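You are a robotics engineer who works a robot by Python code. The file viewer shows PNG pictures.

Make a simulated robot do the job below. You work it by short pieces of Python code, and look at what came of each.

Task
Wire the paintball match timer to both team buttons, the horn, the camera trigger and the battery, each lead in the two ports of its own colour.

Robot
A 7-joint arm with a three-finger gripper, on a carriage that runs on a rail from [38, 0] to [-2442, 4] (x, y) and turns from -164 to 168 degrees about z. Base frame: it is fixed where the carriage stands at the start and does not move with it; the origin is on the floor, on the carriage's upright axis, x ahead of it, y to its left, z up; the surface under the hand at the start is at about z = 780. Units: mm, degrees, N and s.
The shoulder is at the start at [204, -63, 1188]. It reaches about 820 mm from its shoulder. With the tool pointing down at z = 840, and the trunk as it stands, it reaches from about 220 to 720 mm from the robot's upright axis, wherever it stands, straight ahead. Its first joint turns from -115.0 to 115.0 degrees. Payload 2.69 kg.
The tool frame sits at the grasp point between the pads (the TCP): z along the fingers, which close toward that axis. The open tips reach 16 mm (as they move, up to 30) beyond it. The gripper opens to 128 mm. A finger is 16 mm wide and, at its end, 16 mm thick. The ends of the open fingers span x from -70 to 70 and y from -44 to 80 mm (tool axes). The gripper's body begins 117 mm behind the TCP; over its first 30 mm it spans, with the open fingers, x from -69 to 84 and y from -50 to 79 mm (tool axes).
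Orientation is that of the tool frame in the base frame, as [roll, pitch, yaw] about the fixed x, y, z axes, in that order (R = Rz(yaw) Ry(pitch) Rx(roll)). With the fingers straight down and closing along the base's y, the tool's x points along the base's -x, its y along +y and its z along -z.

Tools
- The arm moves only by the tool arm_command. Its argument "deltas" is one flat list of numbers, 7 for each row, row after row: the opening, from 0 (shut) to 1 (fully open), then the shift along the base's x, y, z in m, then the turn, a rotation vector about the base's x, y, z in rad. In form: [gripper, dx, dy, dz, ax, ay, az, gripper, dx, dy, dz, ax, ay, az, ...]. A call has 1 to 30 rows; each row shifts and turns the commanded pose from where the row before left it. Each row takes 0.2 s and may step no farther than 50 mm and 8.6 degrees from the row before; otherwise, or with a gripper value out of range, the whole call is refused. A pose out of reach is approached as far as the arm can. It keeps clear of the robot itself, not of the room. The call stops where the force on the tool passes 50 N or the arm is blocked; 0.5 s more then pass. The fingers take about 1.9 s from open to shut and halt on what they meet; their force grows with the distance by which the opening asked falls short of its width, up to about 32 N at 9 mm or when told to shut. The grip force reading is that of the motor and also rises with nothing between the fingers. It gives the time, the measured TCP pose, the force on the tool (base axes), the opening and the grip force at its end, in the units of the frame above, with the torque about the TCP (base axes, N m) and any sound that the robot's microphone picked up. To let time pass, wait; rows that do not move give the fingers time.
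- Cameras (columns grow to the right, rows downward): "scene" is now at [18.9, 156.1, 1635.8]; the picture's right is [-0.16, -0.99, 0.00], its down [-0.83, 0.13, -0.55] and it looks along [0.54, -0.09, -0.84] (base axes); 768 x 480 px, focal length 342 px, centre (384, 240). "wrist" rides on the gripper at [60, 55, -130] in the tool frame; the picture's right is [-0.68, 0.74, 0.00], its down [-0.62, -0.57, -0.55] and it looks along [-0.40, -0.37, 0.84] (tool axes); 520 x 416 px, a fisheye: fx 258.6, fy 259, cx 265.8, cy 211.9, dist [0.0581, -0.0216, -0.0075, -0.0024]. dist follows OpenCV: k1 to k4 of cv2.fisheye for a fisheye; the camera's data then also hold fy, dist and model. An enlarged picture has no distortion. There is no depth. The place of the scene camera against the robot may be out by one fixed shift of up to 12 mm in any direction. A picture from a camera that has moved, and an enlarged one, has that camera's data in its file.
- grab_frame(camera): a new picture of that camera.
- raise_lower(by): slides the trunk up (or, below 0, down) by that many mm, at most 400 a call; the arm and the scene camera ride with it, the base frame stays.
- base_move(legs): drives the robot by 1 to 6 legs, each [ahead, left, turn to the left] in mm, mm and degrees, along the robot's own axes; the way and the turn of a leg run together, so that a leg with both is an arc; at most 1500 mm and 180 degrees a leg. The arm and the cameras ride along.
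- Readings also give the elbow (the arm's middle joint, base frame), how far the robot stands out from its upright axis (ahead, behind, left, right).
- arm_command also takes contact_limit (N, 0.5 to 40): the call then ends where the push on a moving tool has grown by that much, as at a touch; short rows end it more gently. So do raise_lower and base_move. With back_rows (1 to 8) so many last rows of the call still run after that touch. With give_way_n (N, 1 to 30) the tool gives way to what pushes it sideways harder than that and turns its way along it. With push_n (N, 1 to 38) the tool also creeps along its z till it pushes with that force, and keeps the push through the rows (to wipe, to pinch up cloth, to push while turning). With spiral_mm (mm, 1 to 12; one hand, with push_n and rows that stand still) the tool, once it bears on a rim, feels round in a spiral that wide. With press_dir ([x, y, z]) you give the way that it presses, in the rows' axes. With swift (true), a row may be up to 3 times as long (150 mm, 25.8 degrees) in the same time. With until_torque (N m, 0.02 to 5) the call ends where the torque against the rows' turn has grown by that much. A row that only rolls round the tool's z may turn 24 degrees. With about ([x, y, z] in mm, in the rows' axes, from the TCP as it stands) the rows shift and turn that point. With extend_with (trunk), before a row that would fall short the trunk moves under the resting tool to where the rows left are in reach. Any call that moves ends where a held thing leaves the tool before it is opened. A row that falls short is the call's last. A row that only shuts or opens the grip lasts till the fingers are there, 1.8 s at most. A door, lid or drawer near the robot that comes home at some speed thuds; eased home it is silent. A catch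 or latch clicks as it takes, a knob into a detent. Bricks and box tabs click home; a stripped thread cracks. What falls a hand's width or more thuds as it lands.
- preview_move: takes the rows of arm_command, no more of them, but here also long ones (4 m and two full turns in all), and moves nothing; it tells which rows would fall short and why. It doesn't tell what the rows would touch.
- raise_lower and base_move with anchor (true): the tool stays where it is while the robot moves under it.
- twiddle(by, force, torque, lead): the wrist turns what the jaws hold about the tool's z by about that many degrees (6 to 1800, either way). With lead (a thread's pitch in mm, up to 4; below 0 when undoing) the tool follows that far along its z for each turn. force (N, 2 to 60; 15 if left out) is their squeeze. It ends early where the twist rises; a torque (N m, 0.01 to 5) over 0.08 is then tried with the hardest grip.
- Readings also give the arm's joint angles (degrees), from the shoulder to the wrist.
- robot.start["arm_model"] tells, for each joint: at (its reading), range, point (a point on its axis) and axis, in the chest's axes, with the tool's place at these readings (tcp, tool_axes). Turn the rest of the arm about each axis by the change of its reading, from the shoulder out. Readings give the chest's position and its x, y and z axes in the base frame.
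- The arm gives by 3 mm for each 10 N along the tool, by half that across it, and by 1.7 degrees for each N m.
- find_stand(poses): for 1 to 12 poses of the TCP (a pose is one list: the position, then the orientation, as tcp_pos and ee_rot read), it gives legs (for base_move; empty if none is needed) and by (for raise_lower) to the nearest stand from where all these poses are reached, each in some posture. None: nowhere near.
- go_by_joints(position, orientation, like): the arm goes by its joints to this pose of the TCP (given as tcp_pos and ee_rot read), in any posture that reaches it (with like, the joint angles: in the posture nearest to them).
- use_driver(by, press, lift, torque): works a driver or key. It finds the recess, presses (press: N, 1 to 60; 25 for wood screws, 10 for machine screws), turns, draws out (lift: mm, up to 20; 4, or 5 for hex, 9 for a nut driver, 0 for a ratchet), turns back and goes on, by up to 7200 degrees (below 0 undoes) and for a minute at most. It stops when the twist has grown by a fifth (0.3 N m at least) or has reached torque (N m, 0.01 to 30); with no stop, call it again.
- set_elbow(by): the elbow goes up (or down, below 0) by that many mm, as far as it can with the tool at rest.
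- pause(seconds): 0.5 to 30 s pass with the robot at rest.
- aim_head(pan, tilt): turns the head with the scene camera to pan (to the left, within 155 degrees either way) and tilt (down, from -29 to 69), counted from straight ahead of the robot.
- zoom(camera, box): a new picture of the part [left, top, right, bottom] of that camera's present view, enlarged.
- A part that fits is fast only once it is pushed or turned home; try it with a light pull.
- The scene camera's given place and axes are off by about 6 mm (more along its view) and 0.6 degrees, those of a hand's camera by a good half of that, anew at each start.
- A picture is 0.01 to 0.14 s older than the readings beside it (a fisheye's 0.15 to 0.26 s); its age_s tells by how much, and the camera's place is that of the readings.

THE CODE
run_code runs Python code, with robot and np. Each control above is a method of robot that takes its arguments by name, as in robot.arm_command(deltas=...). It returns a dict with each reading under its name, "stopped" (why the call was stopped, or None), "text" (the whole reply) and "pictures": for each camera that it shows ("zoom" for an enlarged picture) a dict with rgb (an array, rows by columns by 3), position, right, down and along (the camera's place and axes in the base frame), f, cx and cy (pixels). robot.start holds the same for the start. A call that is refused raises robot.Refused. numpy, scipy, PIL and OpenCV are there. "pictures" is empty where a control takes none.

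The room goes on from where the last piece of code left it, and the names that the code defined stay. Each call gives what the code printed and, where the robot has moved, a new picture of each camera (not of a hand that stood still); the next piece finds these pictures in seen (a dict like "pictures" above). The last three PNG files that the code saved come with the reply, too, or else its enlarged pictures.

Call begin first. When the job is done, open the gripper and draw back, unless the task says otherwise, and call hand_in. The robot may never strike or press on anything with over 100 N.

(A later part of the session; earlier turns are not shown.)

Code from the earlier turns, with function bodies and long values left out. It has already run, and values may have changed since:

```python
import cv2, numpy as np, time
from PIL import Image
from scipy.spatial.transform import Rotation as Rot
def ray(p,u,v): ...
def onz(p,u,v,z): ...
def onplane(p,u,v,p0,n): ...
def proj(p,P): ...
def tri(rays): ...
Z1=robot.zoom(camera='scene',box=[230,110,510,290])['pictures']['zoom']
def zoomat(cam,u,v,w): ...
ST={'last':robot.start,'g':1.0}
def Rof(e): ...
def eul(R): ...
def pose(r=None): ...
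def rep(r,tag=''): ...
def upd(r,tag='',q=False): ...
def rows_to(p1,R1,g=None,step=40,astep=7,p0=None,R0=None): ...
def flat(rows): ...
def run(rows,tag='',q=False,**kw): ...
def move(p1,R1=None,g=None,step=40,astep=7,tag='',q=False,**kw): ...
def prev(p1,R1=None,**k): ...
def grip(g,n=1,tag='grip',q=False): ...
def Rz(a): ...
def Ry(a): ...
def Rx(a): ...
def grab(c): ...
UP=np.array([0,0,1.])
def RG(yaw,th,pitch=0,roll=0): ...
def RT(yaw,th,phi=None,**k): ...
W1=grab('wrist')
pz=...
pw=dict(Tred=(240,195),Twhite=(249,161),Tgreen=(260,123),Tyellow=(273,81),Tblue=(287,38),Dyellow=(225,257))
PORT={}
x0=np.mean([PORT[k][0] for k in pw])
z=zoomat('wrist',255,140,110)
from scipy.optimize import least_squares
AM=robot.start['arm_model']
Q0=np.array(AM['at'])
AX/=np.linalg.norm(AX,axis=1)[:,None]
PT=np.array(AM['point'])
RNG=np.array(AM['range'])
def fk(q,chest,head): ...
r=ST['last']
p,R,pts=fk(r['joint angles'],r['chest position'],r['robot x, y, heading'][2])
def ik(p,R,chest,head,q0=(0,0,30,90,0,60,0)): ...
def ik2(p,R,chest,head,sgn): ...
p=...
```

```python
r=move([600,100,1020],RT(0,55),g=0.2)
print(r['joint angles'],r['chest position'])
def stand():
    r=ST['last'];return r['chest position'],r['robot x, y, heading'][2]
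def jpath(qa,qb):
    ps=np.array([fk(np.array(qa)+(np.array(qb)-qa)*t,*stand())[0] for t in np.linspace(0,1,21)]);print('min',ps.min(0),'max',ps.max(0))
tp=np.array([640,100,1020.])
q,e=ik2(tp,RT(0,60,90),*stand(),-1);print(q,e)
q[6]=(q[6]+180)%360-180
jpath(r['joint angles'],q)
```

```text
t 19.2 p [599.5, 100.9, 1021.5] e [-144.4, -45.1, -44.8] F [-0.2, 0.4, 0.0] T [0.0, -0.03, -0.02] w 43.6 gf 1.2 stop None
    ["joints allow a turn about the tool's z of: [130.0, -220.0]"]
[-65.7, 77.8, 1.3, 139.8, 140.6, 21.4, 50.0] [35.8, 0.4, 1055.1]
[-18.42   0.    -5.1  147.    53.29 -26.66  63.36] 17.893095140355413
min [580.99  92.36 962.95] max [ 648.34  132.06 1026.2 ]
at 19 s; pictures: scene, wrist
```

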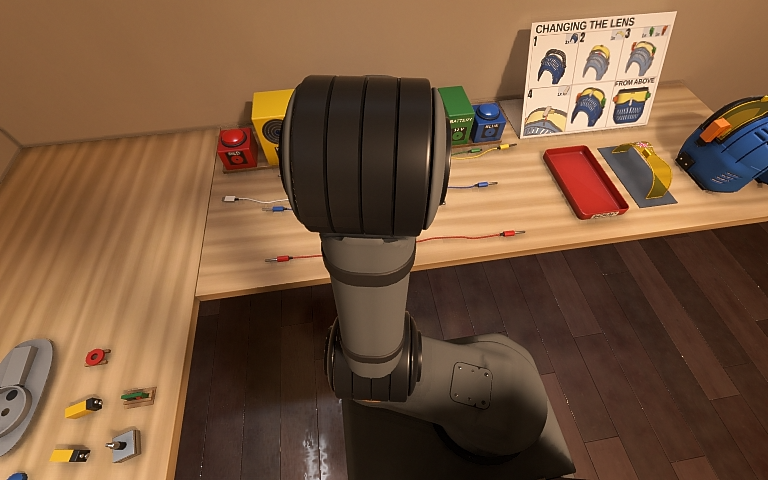

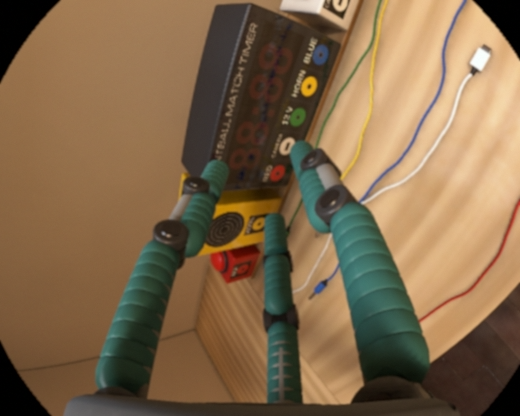

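```python
tp=np.array([690,100,990.])
q,e=ik2(tp,RT(0,60,90),*stand(),-1);q[6]=(q[6]+180)%360-180;print(q,e)
jpath(ST['last']['joint angles'],q)
r=upd(robot.go_by_joints(position=tp.tolist(),orientation=eul(RT(0,60,90)).tolist(),like=q.tolist()));print(r['joint angles'])
r=move([690,100,880],RT(0,60,90),g=1.0);print(r['joint angles'])
```

```text
[-15.59   0.    10.3  146.94  33.89 -44.65  91.85] 4.1038132902200677e-13
min [566.18  42.67 920.82] max [ 690.    118.07 1021.6 ]
 t 22.4 p [691.5, 99.4, 988.8] e [120.1, 0.0, 89.9] F [0.1, 0.6, 0.3] T [0.01, -0.04, -0.07] w 26.0 gf 0.1 stop None
[-14.0, -3.2, 10.7, 146.6, 35.9, -44.8, 91.0]
 t 23.9 p [686.7, 101.8, 880.2] e [119.9, 0.2, 90.0] F [-0.3, -0.7, -0.4] T [0.0, 0.02, -0.06] w 128.0 gf 0.0 stop None
    ["joints allow a turn about the tool's z of: [120.0, -280.0]"]
[15.7, -51.7, 42.1, 140.2, 55.7, -73.1, 111.7]
at 24 s; pictures: scene, wrist
```

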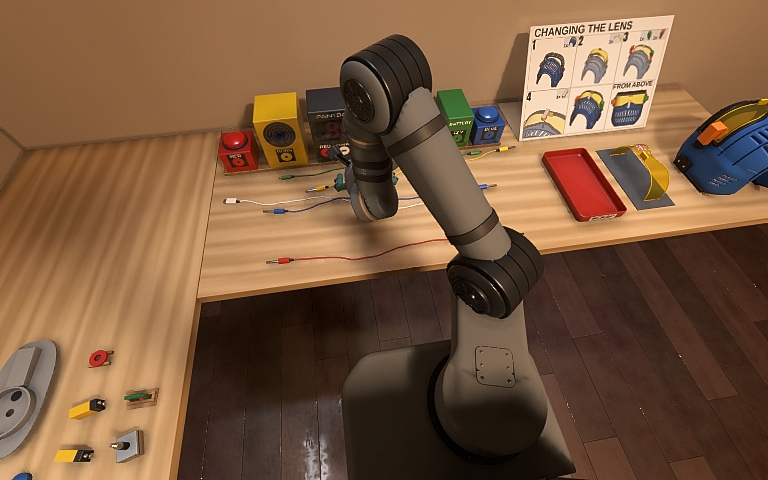

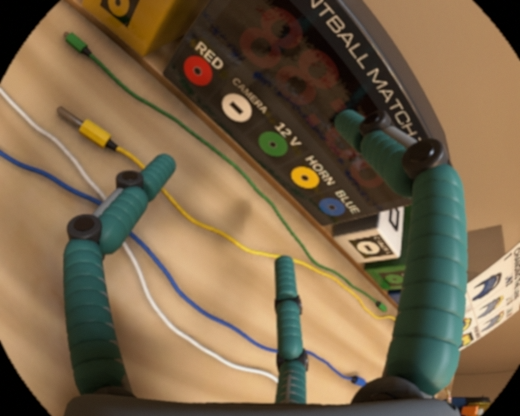

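```python
robot.pause(seconds=0.5)
W2=grab('wrist')
pw2=dict(Tred=(197,71),Twhite=(236,107),Tgreen=(273,143),Tyellow=(305,177),Tblue=(332,207))
for k in pw2:
    P,e=tri([ray(W2,*pw2[k]),ray(W1,*pw[k])]);print(k,P,e);PORT[k]=P
x0=np.mean([PORT[k][0] for k in pw2]);z0=np.mean([PORT[k][2] for k in pw2])
off=np.mean([PORT[k]-onplane(Z1,*pz[k],[x0,0,0],np.array([1.,0,0])) for k in pw2],0);print(off)
for k in pz:
    if k not in pw2: PORT[k]=onplane(Z1,*pz[k],[x0,0,0],np.array([1.,0,0]))+off;print(k,PORT[k])
def projN(p,P):
    q=P-p['position'];z=q@p['along']
    return p['cx']+p['f']*(q@p['right'])/z,p['cy']+p['f']*(q@p['down'])/z
def rect(p,C,ex,ey,half,res):
    hx,hy=(half,half) if np.isscalar(half) else half
    nx=int(2*hx/res);ny=int(2*hy/res)
    a=(np.arange(nx)-(nx-1)/2)*res;b=(np.arange(ny)-(ny-1)/2)*res
    G=np.array(C,float)+a[None,:,None]*np.array(ex,float)+b[:,None,None]*np.array(ey,float)
    u,v=projN(p,G)
    return cv2.remap(p['rgb'],(u-0.5).astype('f4'),(v-0.5).astype('f4'),cv2.INTER_CUBIC)
def wz(P,mm=60,w=None,cam='wrist'):
    w=w or grab(cam);u,v=proj(w,P);d=np.linalg.norm(np.array(P)-w['position'])
    W,H=(768,480) if cam=='scene' else (520,416)
    if not(10<u<W-10 and 10<v<H-10): return None
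    s=max(w['f']*mm/d,60 if cam=='wrist' else 64)
    h=s if cam=='wrist' else s*H/W
    l=min(max(u-s/2,0),W-s);t=min(max(v-h/2,0),H-h)
    return robot.zoom(camera=cam,box=[float(l),float(t),float(l+s),float(t+h)])['pictures']['zoom']
ims=[]
for k in pw2:
    z=wz(PORT[k],70,W2);ims.append(rect(z,PORT[k],[0,-1,0],[0,0,-1],25,0.2));print(z['f'],z['cx'],z['cy'],z['along'],z['rgb'].shape)
Image.fromarray(np.hstack(ims)).save('a.png')
```

```text
Tred [798.01 198.7  818.57] [0.56, 0.56]
Twhite [797.96 146.58 820.61] [0.49, 0.49]
Tgreen [796.42  94.73 823.53] [0.13, 0.13]
Tyellow [795.61  43.08 824.78] [0.14, 0.14]
Tblue [793.78  -7.46 826.79] [0.21, 0.21]
[ 0.   -7.42 -4.35]
Dred [796.35 434.31 822.22]
Dyellow [796.35 304.42 824.04]
Dwhite [796.35 -91.56 822.5 ]
Dgreen [ 796.35 -186.21  822.98]
Dblue [ 796.35 -278.97  820.57]
1328.7 675.2 1101.3 [ 0.54 -0.41 -0.74] (520, 520, 3)
1621.5 465.7 972.6 [ 0.54 -0.41 -0.74] (520, 520, 3)
1842.7 204.5 771.3 [ 0.54 -0.41 -0.74] (520, 520, 3)
1939.8 -46.1 532.6 [ 0.54 -0.41 -0.74] (520, 520, 3)
1939.8 -255.0 299.0 [ 0.54 -0.41 -0.74] (520, 520, 3)
at 24 s; pictures: scene, wrist, a.png
```

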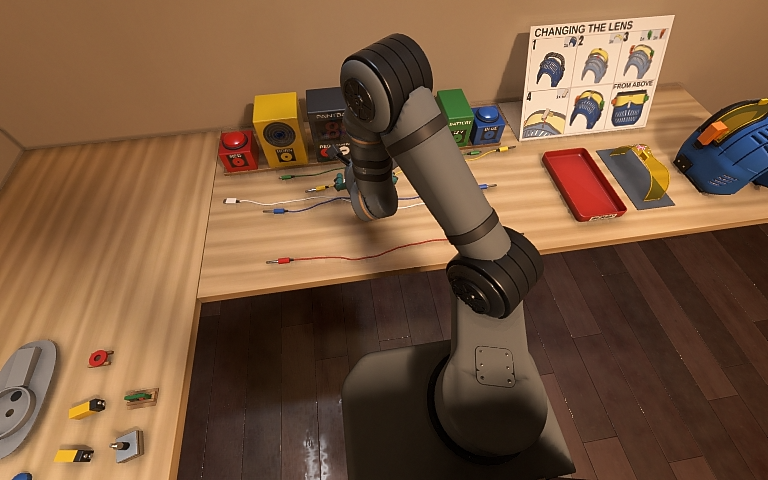

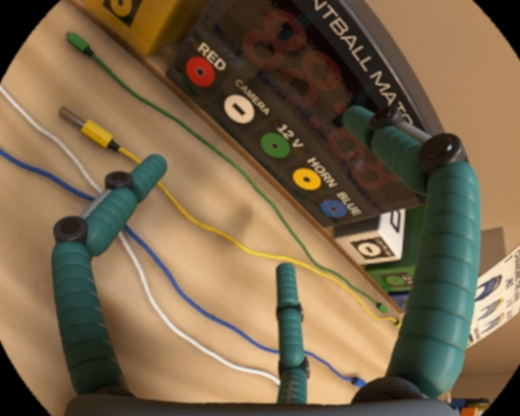

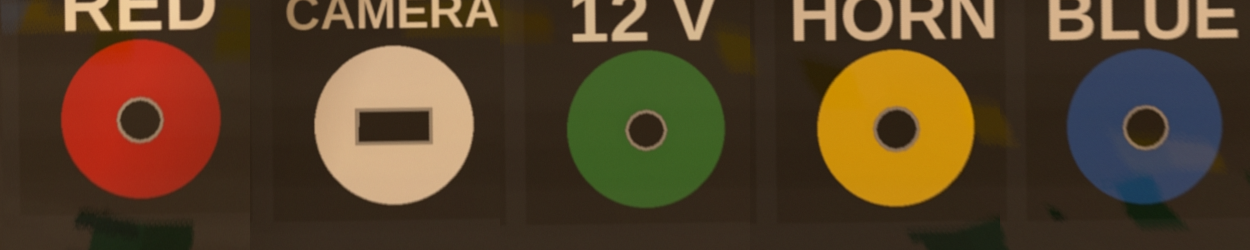

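```python
from scipy import ndimage as ndi
def detect_disc(im,res,R=15.9):
    f=cv2.GaussianBlur(im.astype('f4'),(0,0),1.0);n=im.shape[0]
    gx=cv2.Sobel(f,cv2.CV_32F,1,0);gy=cv2.Sobel(f,cv2.CV_32F,0,1);mag=np.sqrt((gx**2+gy**2).sum(2));mag=np.minimum(mag,60)
    r=R/res;m=int(r+6);yy,xx=np.mgrid[-m:m+1,-m:m+1];ker=np.exp(-(np.hypot(xx,yy)-r)**2/8).astype('f4')
    sc=cv2.filter2D(mag,-1,ker,borderType=cv2.BORDER_CONSTANT);cy,cx=np.unravel_index(sc.argmax(),sc.shape);c=np.array([cx,cy],float)
    an=np.radians(np.arange(0,360,3));rr=np.arange(r-1.3/res,r+1.3/res,0.25)
    for it in range(2):
        X=c[0]+np.cos(an)[:,None]*rr;Y=c[1]+np.sin(an)[:,None]*rr
        pr=cv2.remap(f,X.astype('f4'),Y.astype('f4'),cv2.INTER_CUBIC)
        d=np.sqrt((np.gradient(pr,axis=1)**2).sum(2));i=d.argmax(1);st=d.max(1)
        re=rr[i];A=np.c_[np.ones_like(an),np.cos(an),np.sin(an),np.cos(2*an),np.sin(2*an)]
        w=np.ones_like(an)
        for _ in range(8):
            s=np.linalg.lstsq(A*w[:,None],re*w,rcond=None)[0];e=(re-A@s)*res;w=1/np.sqrt(1+(e/0.12)**2)
        c=c+s[1:3]
    return (c-(n-1)/2)*res,s[0]*res,float((abs(e)<0.25).mean())
OBS=[]
def look_ports(keys=None,maxd=380):
    r=upd(robot.pause(seconds=0.5),q=True);w=grab('wrist');p,R=pose();out=[]
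    for k in (keys or PORT):
        P=PORT[k];v=P-w['position'];d=np.linalg.norm(v)
        if d>maxd or v[0]/d<0.5 or v@w['along']/d<0.68: continue
        z=wz(P,75,w)
        if z is None: continue
        im=rect(z,P,[0,-1,0],[0,0,-1],28,0.2);c,rad,q=detect_disc(im,0.2)
        if q>0.85:
            Pk=P+np.array([0,-c[0],-c[1]]);dd=Pk-z['position'];dd/=np.linalg.norm(dd)
            C=np.array([z['right'],z['down'],z['along']])
            OBS.append(dict(k=k,o=np.array(z['position']),C=C,dc=C@dd,p=p,R=R,rad=rad,P=Pk,q=ST['last']['joint angles']))
        out.append((k,c.round(1).tolist(),round(rad,2),round(q,2)))
    print(p,out)
look_ports()
for y,z,th in ((0,880,60),(-110,880,60),(-220,880,60),(-280,900,50),(-160,900,45),(-40,900,45),(120,900,45),(230,880,60),(330,880,60),(400,880,55)):
    r=move([700,y,z],RT(0,th,90),q=True)
    if r['stopped']:break
    look_ports()
print(ST['last']['joint angles'])
```

```text
[686.7 102.1 880.5] [('Tred', [3.4, -1.5], np.float64(15.92), 1.0), ('Twhite', [4.0, -0.2], np.float64(15.88), 1.0), ('Tgreen', [4.3, 0.5], np.float64(15.72), 1.0), ('Tyellow', [4.4, 0.4], np.float64(15.67), 1.0), ('Tblue', [4.1, 0.0], np.float64(15.5), 1.0), ('Dwhite', [12.6, -3.3], np.float64(15.67), 0.93)]
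[701.9  -0.9 882.2] [('Twhite', [-2.9, 3.1], np.float64(15.97), 1.0), ('Tgreen', [-1.5, 3.8], np.float64(15.77), 1.0), ('Tyellow', [-0.8, 3.5], np.float64(15.7), 1.0), ('Tblue', [0.0, 3.0], np.float64(15.5), 1.0), ('Dwhite', [7.3, -0.0], np.float64(15.65), 1.0), ('Dgreen', [7.2, -1.0], np.float64(15.65), 0.97)]
[ 700.2 -110.4  880.5] [('Tyellow', [-6.0, 4.2], np.float64(15.76), 1.0), ('Tblue', [-3.8, 3.7], np.float64(15.54), 0.99), ('Dwhite', [2.2, 0.6], np.float64(15.71), 1.0), ('Dgreen', [2.0, -0.5], np.float64(15.62), 0.97), ('Dblue', [9.4, -4.2], np.float64(15.55), 0.99)]
[ 698.5 -220.2  874.5] [('Dwhite', [-3.2, 2.5], np.float64(15.79), 1.0), ('Dgreen', [-2.5, 1.5], np.float64(15.73), 0.97), ('Dblue', [5.9, -2.2], np.float64(15.7), 1.0)]
[ 701.  -279.6  905.6] [('Dgreen', [-4.7, 6.0], np.float64(15.89), 0.98), ('Dblue', [4.6, 2.1], np.float64(15.77), 1.0)]
[ 700.7 -158.7  898.2] [('Tblue', [-5.9, 10.5], np.float64(15.9), 1.0), ('Dwhite', [1.6, 8.3], np.float64(16.05), 1.0), ('Dgreen', [3.8, 6.9], np.float64(15.94), 1.0)]
[702.5 -41.6 900.5] [('Tgreen', [-3.9, 8.6], np.float64(16.06), 1.0), ('Tyellow', [-2.0, 7.6], np.float64(15.92), 1.0), ('Tblue', [0.0, 6.0], np.float64(15.65), 1.0), ('Dwhite', [8.0, 3.8], np.float64(15.83), 1.0)]
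[696.4 121.  896.7] [('Tred', [4.0, 4.2], np.float64(16.14), 1.0), ('Twhite', [5.5, 5.3], np.float64(16.14), 1.0), ('Tgreen', [6.0, 5.2], np.float64(15.88), 1.0), ('Tyellow', [6.2, 4.5], np.float64(15.75), 1.0)]
[700.3 227.7 882.1] [('Tred', [10.8, -1.1], np.float64(15.91), 1.0), ('Twhite', [11.4, 0.3], np.float64(15.89), 0.95), ('Tgreen', [10.4, 1.1], np.float64(15.72), 0.99), ('Tyellow', [9.6, 0.9], np.float64(15.66), 1.0), ('Dyellow', [0.4, 4.2], np.float64(15.83), 1.0)]
[700.7 332.5 880.7] [('Tred', [15.0, -4.5], np.float64(15.71), 0.81), ('Twhite', [15.0, -3.3], np.float64(15.72), 0.81), ('Dyellow', [4.6, 0.9], np.float64(15.71), 1.0), ('Dred', [-1.5, 1.0], np.float64(15.81), 0.99)]
[700.8 399.1 876. ] [('Dyellow', [5.7, 1.1], np.float64(15.59), 1.0), ('Dred', [0.6, 1.3], np.float64(15.72), 0.96)]
[-30.2, -22.9, 51.2, 96.6, 92.9, -48.5, 62.5]
at 40 s; pictures: scene, wrist, 145_zoom.png, 149_zoom.png, 150_zoom.png
```

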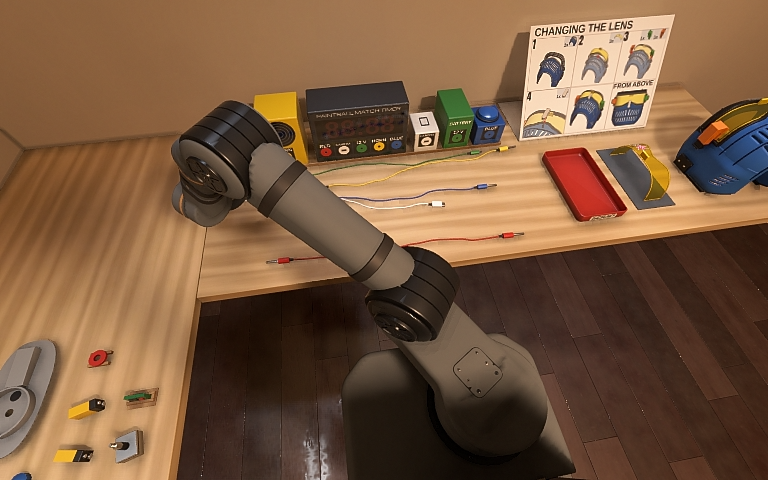

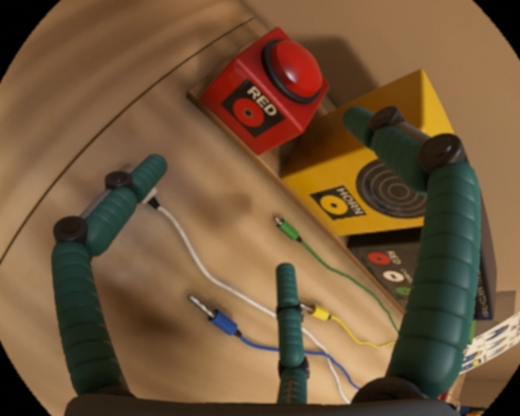

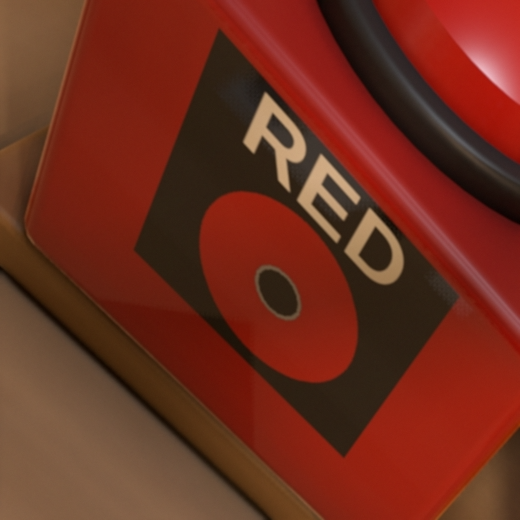

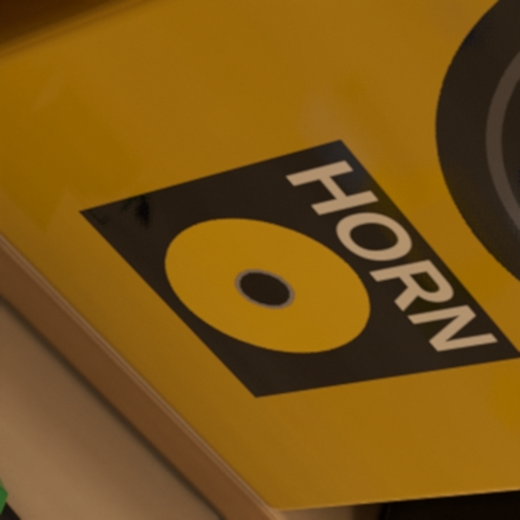

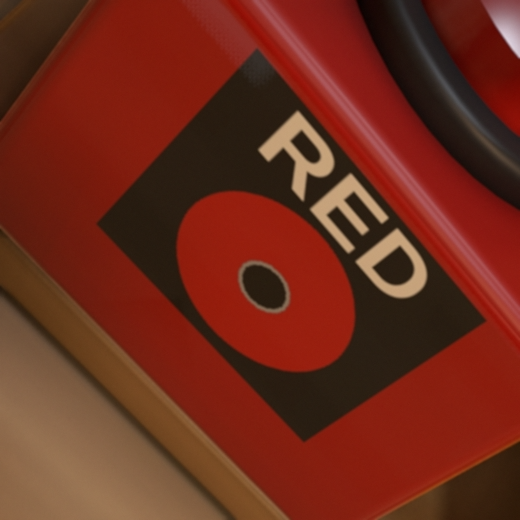

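```python
r=move([700,150,910],RT(0,55,90),g=0.5,q=True)
r=move([700,150,910],RT(0,55,210),q=True);print(r['joint angles'])
grip(1,q=True);look_ports()
r=move([700,0,900],RT(0,50,210),q=True);look_ports()
r=move([700,100,910],RT(0,55,-30),g=0.5,q=True);print(r['joint angles']);grip(1,q=True);look_ports()
for y,z,th in ((-20,880,60),(-160,890,55),(-260,890,55),(30,900,45),(200,890,55),(320,890,55)):
    r=move([705,y,z],RT(0,th,-30),q=True)
    if r['stopped']:break
    look_ports();print(r['joint angles'],ST['last']['chest position'])
KEYS=list(PORT)
def fit():
    def f(x):
        dR=Rot.from_rotvec(x[:3]).as_matrix();out=[]
        for o in OBS:
            P=x[6+3*KEYS.index(o['k']):][:3]
            pos=o['o']+o['C'].T@x[3:6];d=o['C'].T@(dR@o['dc']);d/=np.linalg.norm(d)
            out.append(np.cross(P-pos,d))
        return np.r_[np.concatenate(out),x[3:6]*0.02]
    s=least_squares(f,np.r_[np.zeros(6),np.concatenate([PORT[k] for k in KEYS])],loss='soft_l1',f_scale=0.5)
    e=np.linalg.norm(s.fun[:-3].reshape(-1,3),axis=1)
    print('rot',np.degrees(s.x[:3]),'t',s.x[3:6],'res',e.mean(),e.max(),len(e))
    for i,k in enumerate(KEYS): print(k,s.x[6+3*i:9+3*i],e[[o['k']==k for o in OBS]])
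    return s.x
X=fit()
Image.fromarray(np.zeros((8,8,3),'u1')).save('a.png')
```

```text
[-9.0, -20.7, 30.3, 138.2, 48.7, -52.9, -24.0]
[702.2 151.3 912.3] [('Tred', [4.8, -6.2], np.float64(15.68), 1.0), ('Twhite', [4.6, -4.7], np.float64(15.68), 1.0), ('Tgreen', [4.0, -2.9], np.float64(15.5), 0.97), ('Tyellow', [3.3, -2.5], np.float64(15.47), 0.72), ('Tblue', [2.4, -1.8], np.float64(15.35), 0.72), ('Dyellow', [-3.3, -0.2], np.float64(15.67), 1.0), ('Dwhite', [8.7, -5.9], np.float64(15.44), 1.0)]
[698.2   0.5 899.2] [('Tred', [-3.9, -4.3], np.float64(15.88), 1.0), ('Twhite', [-3.3, -2.5], np.float64(15.64), 0.47), ('Tgreen', [-3.7, 9.7], np.float64(16.25), 0.66), ('Tyellow', [-1.5, -0.7], np.float64(15.56), 1.0), ('Tblue', [-0.6, -0.0], np.float64(15.4), 1.0), ('Dwhite', [5.0, -4.3], np.float64(15.49), 1.0), ('Dgreen', [2.4, 3.5], np.float64(15.78), 0.33)]
[-8.6, -10.1, 29.0, 143.8, 35.5, -56.4, -138.2]
[699.9 100.3 909.5] [('Tred', [-2.0, -0.8], np.float64(15.87), 0.99), ('Twhite', [-1.4, 0.4], np.float64(15.86), 1.0), ('Tgreen', [-0.2, 1.1], np.float64(15.69), 1.0), ('Tyellow', [0.4, 0.9], np.float64(15.67), 1.0), ('Tblue', [1.4, 0.5], np.float64(15.5), 0.99)]
[707.9 -20.  881.3] [('Twhite', [-8.4, 1.1], np.float64(15.89), 1.0), ('Tgreen', [-6.0, 2.1], np.float64(15.73), 1.0), ('Tyellow', [-4.8, 2.1], np.float64(15.68), 1.0), ('Tblue', [-2.4, 2.1], np.float64(15.55), 1.0), ('Dwhite', [3.0, -1.4], np.float64(15.75), 1.0)]
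[14.0, -18.8, 40.8, 146.7, 27.4, -79.9, -126.4] [35.1, -0.0, 1062.2]
[ 704.1 -159.3  891.3] [('Tblue', [-8.0, 4.7], np.float64(15.6), 0.99), ('Dwhite', [-4.2, 1.5], np.float64(15.78), 1.0), ('Dgreen', [-3.5, 0.7], np.float64(15.8), 0.99), ('Dblue', [5.1, -2.9], np.float64(15.75), 1.0)]
[31.9, -14.3, 34.8, 137.7, -4.7, -56.0, -132.0] [36.1, 0.8, 1062.0]
[ 704.4 -262.8  888.4] [('Dwhite', [-8.7, 1.8], np.float64(15.8), 1.0), ('Dgreen', [-8.1, 0.9], np.float64(15.75), 0.98), ('Dblue', [0.4, -2.7], np.float64(15.74), 1.0)]
[42.7, -12.2, 39.1, 124.6, -26.5, -48.4, -124.7] [36.2, 0.8, 1062.0]
[706.8  30.8 900.1] [('Twhite', [-7.7, 3.1], np.float64(16.05), 1.0), ('Tgreen', [-5.1, 3.4], np.float64(15.8), 1.0), ('Tyellow', [-3.8, 3.0], np.float64(15.73), 1.0), ('Tblue', [-1.8, 2.3], np.float64(15.55), 1.0), ('Dwhite', [4.3, -0.3], np.float64(15.76), 0.98)]
[2.3, -10.7, 24.6, 136.5, 21.6, -30.2, -149.1] [35.8, -0.2, 1062.3]
[702.8 201.9 888.7] [('Tred', [3.0, -2.6], np.float64(15.83), 1.0), ('Twhite', [3.3, -1.2], np.float64(15.84), 1.0), ('Tgreen', [3.5, -0.5], np.float64(15.62), 0.97), ('Dyellow', [-5.2, 3.1], np.float64(15.74), 1.0)]
[-21.9, -9.9, 36.0, 133.6, 51.4, -54.0, -143.5] [35.9, -0.2, 1062.3]
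[704.6 319.  892.9] [('Tred', [9.0, -7.0], np.float64(15.72), 1.0), ('Dyellow', [0.5, -1.6], np.float64(15.62), 1.0), ('Dred', [-4.2, -1.9], np.float64(15.61), 0.96)]
[-36.3, -5.5, 41.5, 115.0, 71.5, -46.2, -162.9] [35.8, -0.2, 1062.3]
rot [-0.38 -0.78  0.29] t [ 3.28 -1.25  0.36] res 0.6677893324945537 2.023390216414459 80
Tred [788.48 192.75 829.2 ] [0.29 0.34 0.75 0.49 0.22 0.32 0.51 1.75]
Twhite [788.22 142.9  829.21] [0.44 0.43 0.26 0.7  0.7  0.6  0.67 0.59 0.36]
Tgreen [788.3   92.98 829.11] [0.58 0.66 0.29 0.35 0.8  0.75 0.58 0.65 0.56 0.37]
Tyellow [788.    43.1  829.42] [0.61 0.78 0.83 0.41 0.34 0.98 0.57 0.56 0.96 0.41]
Tblue [787.95  -6.84 829.42] [0.68 0.97 0.98 1.55 0.4  0.73 0.41 0.97 0.44 0.38]
Dyellow [789.77 302.79 828.43] [0.85 0.39 1.07 0.58 0.75 1.67]
Dred [790.55 433.68 828.51] [0.36 0.9  1.34]
Dwhite [787.86 -93.5  829.57] [0.81 1.2  1.16 0.57 1.67 0.3  0.48 0.65 1.02 0.71 0.39 0.58]
Dgreen [ 788.74 -184.14  828.6 ] [0.15 0.81 0.67 0.08 2.02 0.57 0.5 ]
Dblue [ 789.42 -281.26  827.92] [0.39 0.26 0.42 0.73 0.41]
at 66 s; pictures: scene, wrist, a.png
```

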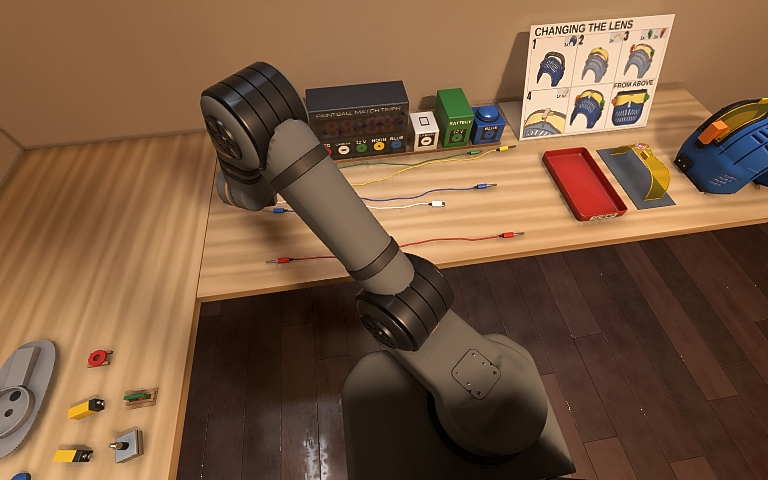

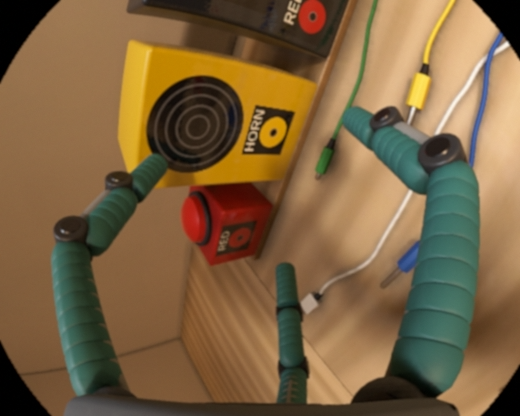

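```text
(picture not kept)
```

```python
A=np.array([o['R'].T@(o['o']-o['p']) for o in OBS]);print(A.mean(0),A.std(0))
Cs=np.array([o['C']@o['R'] for o in OBS]);print(Cs.mean(0),Cs.std(0).max())
vid={};
for o in OBS: o['v']=vid.setdefault(tuple(o['p']),len(vid))
def fit2(lens,perpose):
    nv=len(vid)
    def f(x):
        dR=Rot.from_rotvec(x[:3]).as_matrix();out=[];L=x[36:40];pp=x[40:].reshape(-1,6)
        for o in OBS:
            P=x[6+3*KEYS.index(o['k']):][:3]
            dc=o['dc'];m=dc[:2]/dc[2];r2=m@m
            if lens: m=m*(1+L[0]+L[1]*r2+L[2]*m[0]+L[3]*m[1])
            dc=np.r_[m,1]
            pos=o['o']+o['C'].T@x[3:6];d=o['C'].T@(dR@dc);d/=np.linalg.norm(d)
            if perpose:
                t=pp[o['v']];w=np.radians(t[3:]);pos=pos+t[:3]+np.cross(w,pos-o['p']);d=d+np.cross(w,d)
            out.append(np.cross(P-pos,d))
        return np.r_[np.concatenate(out),x[3:6]*0.02,L*1,(pp*[.2,.2,.2,.8,.8,.8]).ravel()]
    s=least_squares(f,np.r_[X,np.zeros(4),np.zeros(6*nv if perpose else 0)],loss='soft_l1',f_scale=0.5)
    e=np.linalg.norm(s.fun[:3*len(OBS)].reshape(-1,3),axis=1)
    print('rot',np.degrees(s.x[:3]),'t',s.x[3:6],'L',s.x[36:40]*100,'res',e.mean(),e.max())
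    print(s.x[6:36].reshape(-1,3).T)
    if perpose: print(s.x[40:].reshape(-1,6).std(0))
    return s.x
Xa=fit2(1,0);Xb=fit2(0,1);Xc=fit2(1,1)
```

```text
[  59.64   55.05 -130.06] [0.73 1.01 0.68]
[[-0.68  0.74 -0.  ]
 [-0.62 -0.57 -0.55]
 [-0.4  -0.37  0.84]] 0.0012898718579071903
rot [-0.32 -0.81  0.29] t [ 3.25 -0.99 12.77] L [ 4.62 -0.18  0.1  -3.05] res 0.6488081911026304 2.032878142985543
[[ 788.69  788.56  788.55  788.23  788.08  789.8   790.68  787.98  788.91  789.56]
 [ 192.88  142.92   92.98   43.04   -6.89  302.82  433.57  -93.54 -184.07 -281.16]
 [ 829.06  828.92  828.88  829.22  829.31  828.36  828.38  829.42  828.47  827.82]]
rot [-0.16 -0.54  0.46] t [2.14 0.04 0.1 ] L [ 0. -0. -0. -0.] res 0.027783381921385363 0.08616013212326883
[[ 788.43  788.26  788.14  788.02  787.83  789.02  789.24  787.7   787.54  787.36]
 [ 192.94  142.97   93.05   43.1    -6.83  302.95  433.27  -93.6  -184.36 -281.08]
 [ 829.31  829.33  829.36  829.37  829.43  829.09  829.22  829.41  829.53  829.38]]
[0.46 0.44 0.46 0.04 0.06 0.05]
rot [-0.17 -0.6   0.44] t [ 2.44  0.02 -0.6 ] L [-0.25 -0.    0.14  0.13] res 0.027831034884864558 0.09038244902592979
[[ 788.42  788.25  788.14  788.01  787.83  789.01  789.2   787.7   787.54  787.4 ]
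 [ 192.92  142.95   93.03   43.09   -6.85  302.94  433.24  -93.62 -184.37 -281.11]
 [ 829.32  829.34  829.37  829.37  829.42  829.1   829.27  829.41  829.51  829.33]]
[0.45 0.45 0.45 0.04 0.06 0.06]
at 66 s; pictures: none, as the robot has not moved
```

```python
Cm=Rot.from_matrix(Cs).mean().as_matrix()
def fit3(al):
    def f(x):
        dR=Rot.from_rotvec(x[:3]).as_matrix();out=[]
        for o in OBS:
            P=x[6+3*KEYS.index(o['k']):][:3]
            o2=o['p']+o['R']@np.array([60,55,-130.]);C=(1-al)*o['C']+al*Cm@o['R'].T
            pos=(1-al)*o['o']+al*o2+C.T@x[3:6];d=C.T@(dR@o['dc']);d/=np.linalg.norm(d)
            out.append(np.cross(P-pos,d))
        return np.r_[np.concatenate(out),x[3:6]*0.02]
    s=least_squares(f,X,loss='soft_l1',f_scale=0.5)
    e=np.linalg.norm(s.fun[:-3].reshape(-1,3),axis=1)
    print(al,'rot',np.degrees(s.x[:3]),'t',s.x[3:6],'res',e.mean(),e.max());print(s.x[6:].reshape(-1,3).T)
    return s.x
for al in (0.5,1): Xt=fit3(al)
seenv=set()
for o,a in zip(OBS,A):
    if o['v'] not in seenv: seenv.add(o['v']);print(o['p'],o['o']-o['p']-o['R']@np.array([60,55,-130.]),Xb[40:].reshape(-1,6)[o['v']][:3])
for i in range(3):
    r=robot.pause(seconds=0.5);print(r['tcp_pos'],r['ee_rot'],grab('wrist')['position'])
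```

```text
0.5 rot [-0.21 -0.7   0.29] t [ 3.07 -0.04 -0.12] res 0.5217945000712918 1.3468037437039284
[[ 787.32  787.68  787.98  787.97  787.81  789.08  789.72  787.62  788.    788.92]
 [ 193.11  143.32   93.37   43.42   -6.57  303.08  433.69  -93.39 -184.01 -281.21]
 [ 829.75  829.51  829.37  829.49  829.72  828.97  829.28  829.9   829.23  828.22]]
1 rot [ 0.02 -0.55  0.31] t [ 2.53  1.54 -0.68] res 0.7601178562799138 2.6161475408320993
[[ 785.98  786.88  787.44  787.67  787.51  788.11  788.6   787.36  787.36  788.28]
 [ 193.46  143.74   93.72   43.67   -6.32  303.4   433.67  -93.26 -183.81 -281.21]
 [ 830.44  830.02  829.83  829.95  830.32  829.54  829.67  830.47  830.29  828.49]]
[686.7 102.1 880.5] [ 0.08 -0.74  1.38] [ 0.66  0.16 -0.81]
[701.9  -0.9 882.2] [ 0.58 -0.16 -1.2 ] [-0.2  -0.66  0.45]
[ 700.2 -110.4  880.5] [-0.32  0.26 -0.56] [-0.64 -0.78  0.05]
[ 698.5 -220.2  874.5] [ 0.39 -0.8   1.22] [-0.31 -0.7   0.  ]
[ 701.  -279.6  905.6] [ 1.19 -0.63 -0.47] [-0.31  0.02 -0.03]
[ 700.7 -158.7  898.2] [-1.52 -1.82 -1.02] [0.89 0.82 0.39]
[702.5 -41.6 900.5] [-1.79 -0.39 -0.58] [ 0.15  0.43 -0.31]
[696.4 121.  896.7] [-0.31 -1.    1.97] [ 0.64  0.21 -0.31]
[700.3 227.7 882.1] [-0.01 -0.05 -0.13] [0.58 0.38 0.54]
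[700.7 332.5 880.7] [-0.93 -0.71 -0.24] [ 0.38  0.19 -0.4 ]
[700.8 399.1 876. ] [-0.63 -0.34  0.13] [-0.11 -0.39  0.7 ]
[702.2 151.3 912.3] [1.2  0.04 0.42] [-0.54 -0.4  -0.22]
[698.2   0.5 899.2] [0.77 0.12 0.27] [-0.12 -0.57 -0.37]
[699.9 100.3 909.5] [ 1.13 -1.16  0.52] [-0.08  0.29 -0.04]
[707.9 -20.  881.3] [-1.07 -0.68 -1.23] [0.27 0.41 0.49]
[ 704.1 -159.3  891.3] [-1.2  -1.33 -1.15] [0.38 0.31 0.21]
[ 704.4 -262.8  888.4] [0.82 0.57 0.  ] [-0.35  0.32 -0.22]
[706.8  30.8 900.1] [-0.54  1.18  0.28] [-0.31 -0.4   0.03]
[702.8 201.9 888.7] [-0.29 -0.71  0.14] [-0.13  0.03  0.81]
[704.6 319.  892.9] [ 0.43 -0.5   0.59] [-0.82  0.3  -0.95]
[704.6, 319.1, 892.9] [-144.6, -45.1, -45.3] [612.5 241.3 988.2]
[704.6, 319.1, 892.9] [-144.6, -45.1, -45.3] [612.5 241.3 988.2]
[704.6, 319.1, 892.9] [-144.6, -45.1, -45.3] [612.5 241.3 988.2]
at 68 s; pictures: scene, wrist
```

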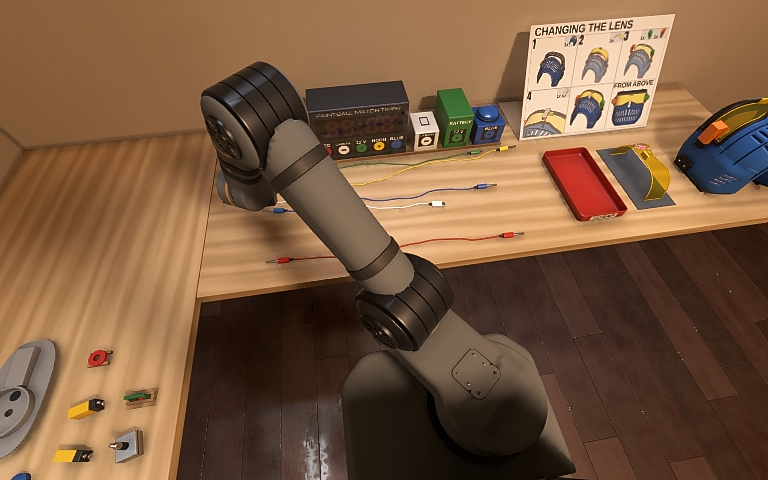

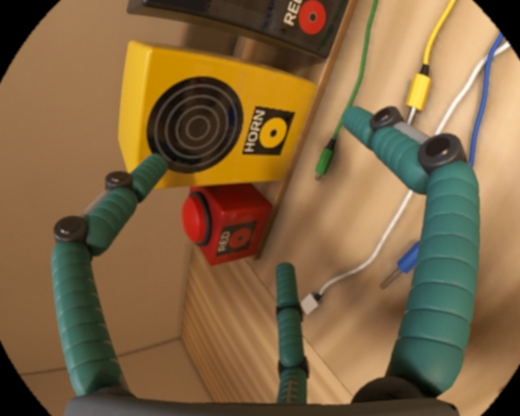

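```python
TC0=np.array([60,55,-130.])
def avgpose(p,R,o,C):
    R2=C.T@Cm;Rm=Rot.from_matrix([R,Rot.from_matrix(R2).as_matrix()]).mean().as_matrix()
    return 0.5*(p+o-Rm@TC0),Rm
for o in OBS: o['pa'],o['Ra']=avgpose(o['p'],o['R'],o['o'],o['C'])
def fit4():
    nv=len(vid)
    def f(x):
        dR=Rot.from_rotvec(x[:3]).as_matrix();out=[];pp=x[36:].reshape(-1,6)
        for o in OBS:
            P=x[6+3*KEYS.index(o['k']):][:3];t=pp[o['v']];w=np.radians(t[3:])
            rel=o['Ra']@(TC0+x[3:6]);d=o['Ra']@Cm.T@dR@o['dc'];d/=np.linalg.norm(d)
            pos=o['pa']+t[:3]+rel+np.cross(w,rel);d=d+np.cross(w,d)
            out.append(np.cross(P-pos,d)/0.04)
        return np.r_[np.concatenate(out),x[3:6]/2.5,(pp/[.4,.4,.4,.06,.06,.06]).ravel()]
    s=least_squares(f,np.r_[Xb[:36],np.zeros(6*nv)])
    cov=np.linalg.inv(s.jac.T@s.jac);sd=np.sqrt(np.diag(cov))
    print('rot',np.degrees(s.x[:3]),np.degrees(sd[:3]),'t',s.x[3:6],sd[3:6]);print(s.x[6:36].reshape(-1,3).T,sd[6:9]);print(s.x[36:].reshape(-1,6).std(0))
    return s.x
X4=fit4()
for i,k in enumerate(KEYS): PORT[k]=X4[6+3*i:9+3*i].copy()
CAL=dict(t=TC0+X4[3:6],C=Rot.from_rotvec(X4[:3]).as_matrix().T@Cm)  # rows: camera axes in tool frame
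def cam_at(z,p,R):
    q=dict(z);q['position']=p+R@CAL['t'];C=CAL['C']@R.T;q['right'],q['down'],q['along']=C;return q
def cam_tool(z): return cam_at(z,np.zeros(3),np.eye(3))
def settle(t=0.5):
    r=upd(robot.pause(seconds=t),q=True);w=grab('wrist');p,R=pose()
    p,R=avgpose(p,R,np.array(w['position']),np.array([w['right'],w['down'],w['along']]))
    ST['w']=w;ST['pa']=p;ST['Ra']=R
    return p,R
def tz(Pt,mm=70):
    "zoom on a tool-frame point; camera given in the tool frame"
    w=cam_tool(ST['w']);return cam_tool(wz(np.array(Pt,float),mm,w))
def draw_fingers(z,wd,zend=28,img=None):
    im=z['rgb'].copy() if img is None else img;rho=wd/2+8
    for a in (90,-30,210):
        c=np.array([rho*np.cos(np.radians(a)),rho*np.sin(np.radians(a)),0]);v=c-z['position'];v[2]=0;n=np.cross(v,UP);n/=np.linalg.norm(n)
        for s in (-1,1):
            for zz in np.arange(-4,zend,3): cv2.circle(im,tuple(int(round(x-.5)) for x in proj(z,c+s*8*n+[0,0,zz])),1,(255,0,0),-1)
        for t in np.radians(np.arange(0,360,20)): cv2.circle(im,tuple(int(round(x-.5)) for x in proj(z,c+[8*np.cos(t),8*np.sin(t),zend])),1,(255,255,0),-1)
    return im
ims=[]
for g in (0.25,0.14):
    grip(g,2,q=True);settle();z=tz([0,0,20],80);ims.append(draw_fingers(z,ST['last']['gripper_width']));print(ST['last']['gripper_width'])
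Image.fromarray(np.hstack(ims)).resize((1560,780)).save('a.png')
```

```text
rot [-0.18 -0.52  0.47] [0.03 0.03 0.03] t [-1.48  1.5  -0.37] [0.15 0.17 0.92]
[[ 788.08  787.98  787.94  787.88  787.73  788.39  788.54  787.59  787.41  787.23]
 [ 193.33  143.37   93.43   43.46   -6.53  303.27  433.28  -93.37 -184.22 -281.07]
 [ 829.61  829.6   829.58  829.53  829.56  829.57  829.76  829.56  829.7   829.54]] [0.76 0.14 0.54]
[0.38 0.41 0.46 0.03 0.02 0.03]
31.5
17.6
at 71 s; pictures: scene, wrist, a.png
```

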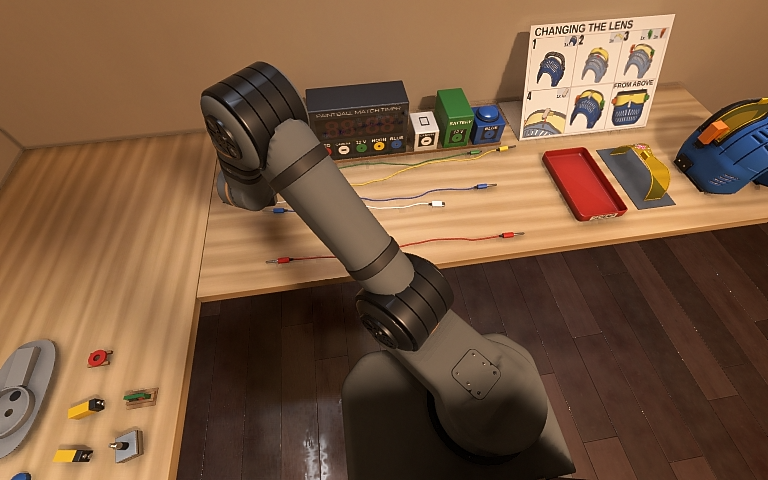

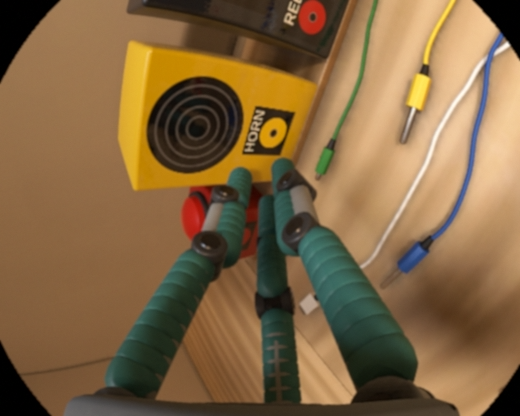

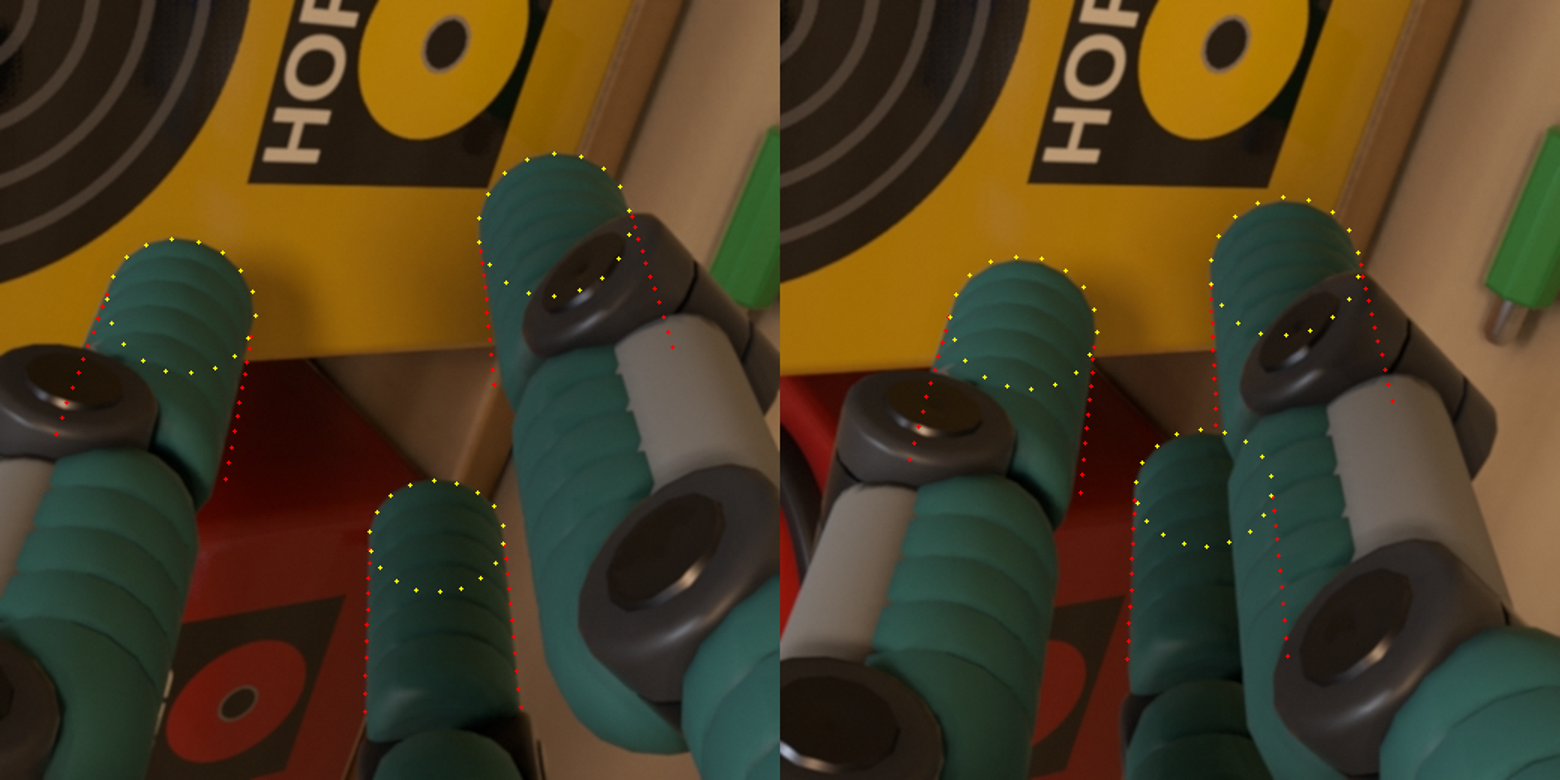

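```python
prev([560,300,900],RT(90,55,-30))
r=move([560,300,900],RT(90,55,-30));print(r['joint angles'])
p,R=settle()
s=grab('scene');z=wz(p-R[:,2]*100,400,s,'scene')
```

```text
every row is in reach
 t 74.2 p [561.2, 299.1, 897.0] e [-143.9, -45.1, 45.0] F [0.7, 0.0, -0.1] T [0.01, -0.01, -0.01] w 17.6 gf 0.0 stop None
    ["joints allow a turn about the tool's z of: [280.0, -70.0]"]
[8.5, -24.8, 39.5, 119.3, -73.5, -61.2, -107.0]
at 75 s; pictures: scene, wrist, 247_zoom.png
```

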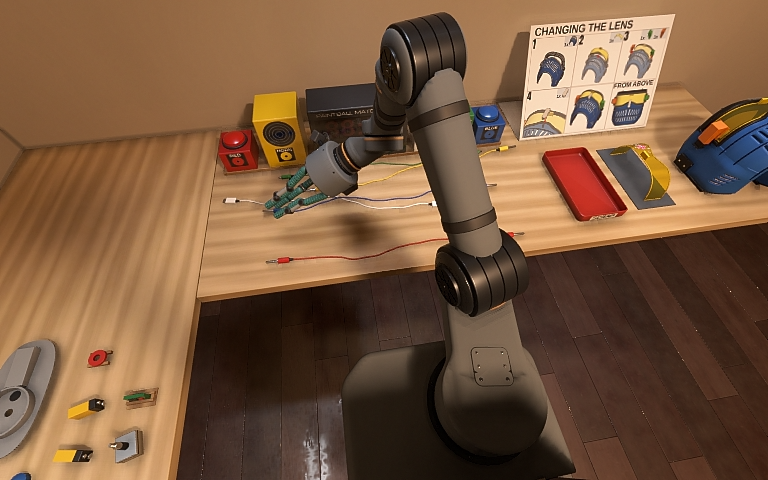

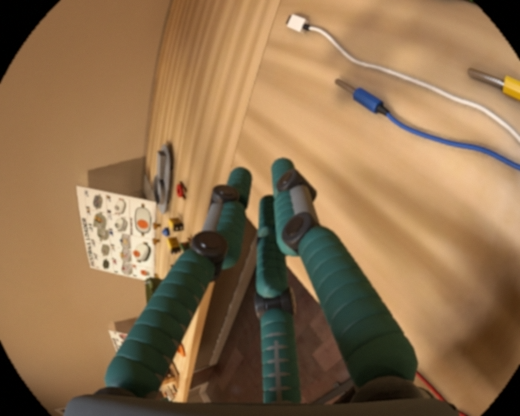

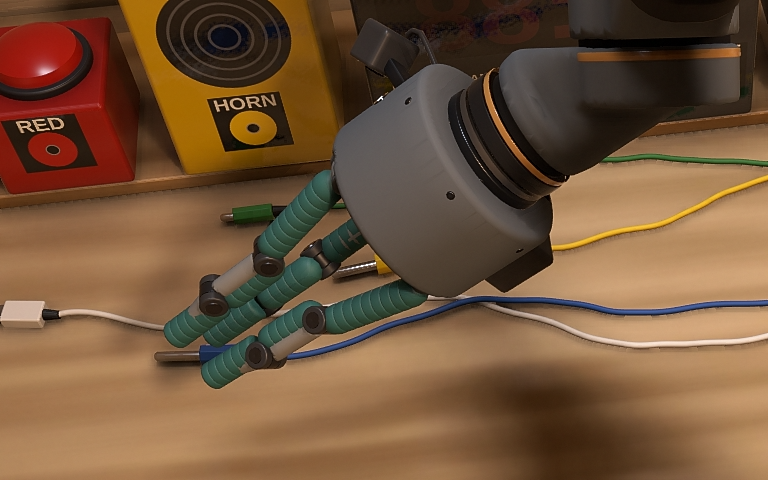

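```python
def step(d,n=1,rv=(0,0,0),g=None,tag='',q=False,**kw):
    g=ST['g'] if g is None else g
    return run([[g,*(np.array(d,float)/n/1000),*(np.radians(rv)/n)]]*n,tag,q,**kw)
def goto(p1,R1,g=None,tol=0.8,it=3,q=True,**kw):
    r=move(p1,R1,g,q=True,**kw)
    if r['stopped']: return r
    for i in range(it):
        p,R=settle();e=np.array(p1)-p;rv=Rot.from_matrix(R1@R.T).as_rotvec(degrees=True)
        if np.linalg.norm(e)<tol and np.linalg.norm(rv)<0.5: break
        r=step(e,1,rv,q=True)
        if r['stopped']: return r
    else: p,R=settle()
    if not q: print('at',p,'err',p-p1,Rot.from_matrix(R1@R.T).as_rotvec(degrees=True))
    return r
TT=[]
for th in (55,35,15):
    goto([555,250,835],RT(90,th,-30),q=False)
    r=step([0,0,-14],3,contact_limit=2,q=True)
    if not r['stopped']: r=step([0,0,-20],25,contact_limit=1.5)
    p,R=settle();print(th,p,ST['last']['ft_force'],ST['last']['gripper_width']);TT.append((th,p,R,ST['last']['ft_force']))
    step([0,0,25],2,q=True)
```

```text
at [555.18 248.99 835.38] err [ 0.18 -1.01  0.38] [-0.12  0.32  0.09]
 t 83.8 p [555.5, 248.4, 810.4] e [-144.7, -45.5, 44.9] F [-0.7, 0.6, 0.8] T [0.01, -0.02, -0.04] w 17.6 gf 0.1 stop stopped in row 17: the force on the tool changed by as much as was asked; the commanded pose now lies on the row's line, as far along as the tool got
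    ["joints allow a turn about the tool's z of: [300.0, -50.0]", "stopped in row 17: the force on the tool changed by as much as was asked; the commanded pose now lies on the row's line, as far along as the tool got"]
55 [555.31 249.29 810.35] [0.9, -0.4, 0.3] 17.6
at [554.34 249.61 835.18] err [-0.66 -0.39  0.18] [0.19 0.18 0.14]
 t 92.1 p [556.8, 249.4, 813.4] e [-161.1, -29.7, 54.9] F [0.2, 0.3, 0.7] T [0.03, -0.01, -0.01] w 17.6 gf 0.0 stop stopped in row 12: the force on the tool changed by as much as was asked; the commanded pose now lies on the row's line, as far along as the tool got
    ["joints allow a turn about the tool's z of: [280.0, -150.0]", "stopped in row 12: the force on the tool changed by as much as was asked; the commanded pose now lies on the row's line, as far along as the tool got"]
35 [556.25 249.33 812.91] [-0.2, -0.3, 0.7] 17.6
at [555.15 249.87 834.45] err [ 0.15 -0.13 -0.55] [ 0.01 -0.3   0.03]
 t 102.2 p [556.7, 250.0, 811.9] e [-172.1, -12.7, 59.0] F [-0.5, 0.6, 0.0] T [0.01, 0.03, -0.01] w 17.6 gf 0.0 stop stopped in row 14: the force on the tool changed by as much as was asked; the commanded pose now lies on the row's line, as far along as the tool got
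    ["joints allow a turn about the tool's z of: [230.0, -150.0]", "stopped in row 14: the force on the tool changed by as much as was asked; the commanded pose now lies on the row's line, as far along as the tool got"]
15 [556.78 249.98 811.93] [-0.6, 0.9, 0.8] 17.6
at 103 s; pictures: scene, wrist
```

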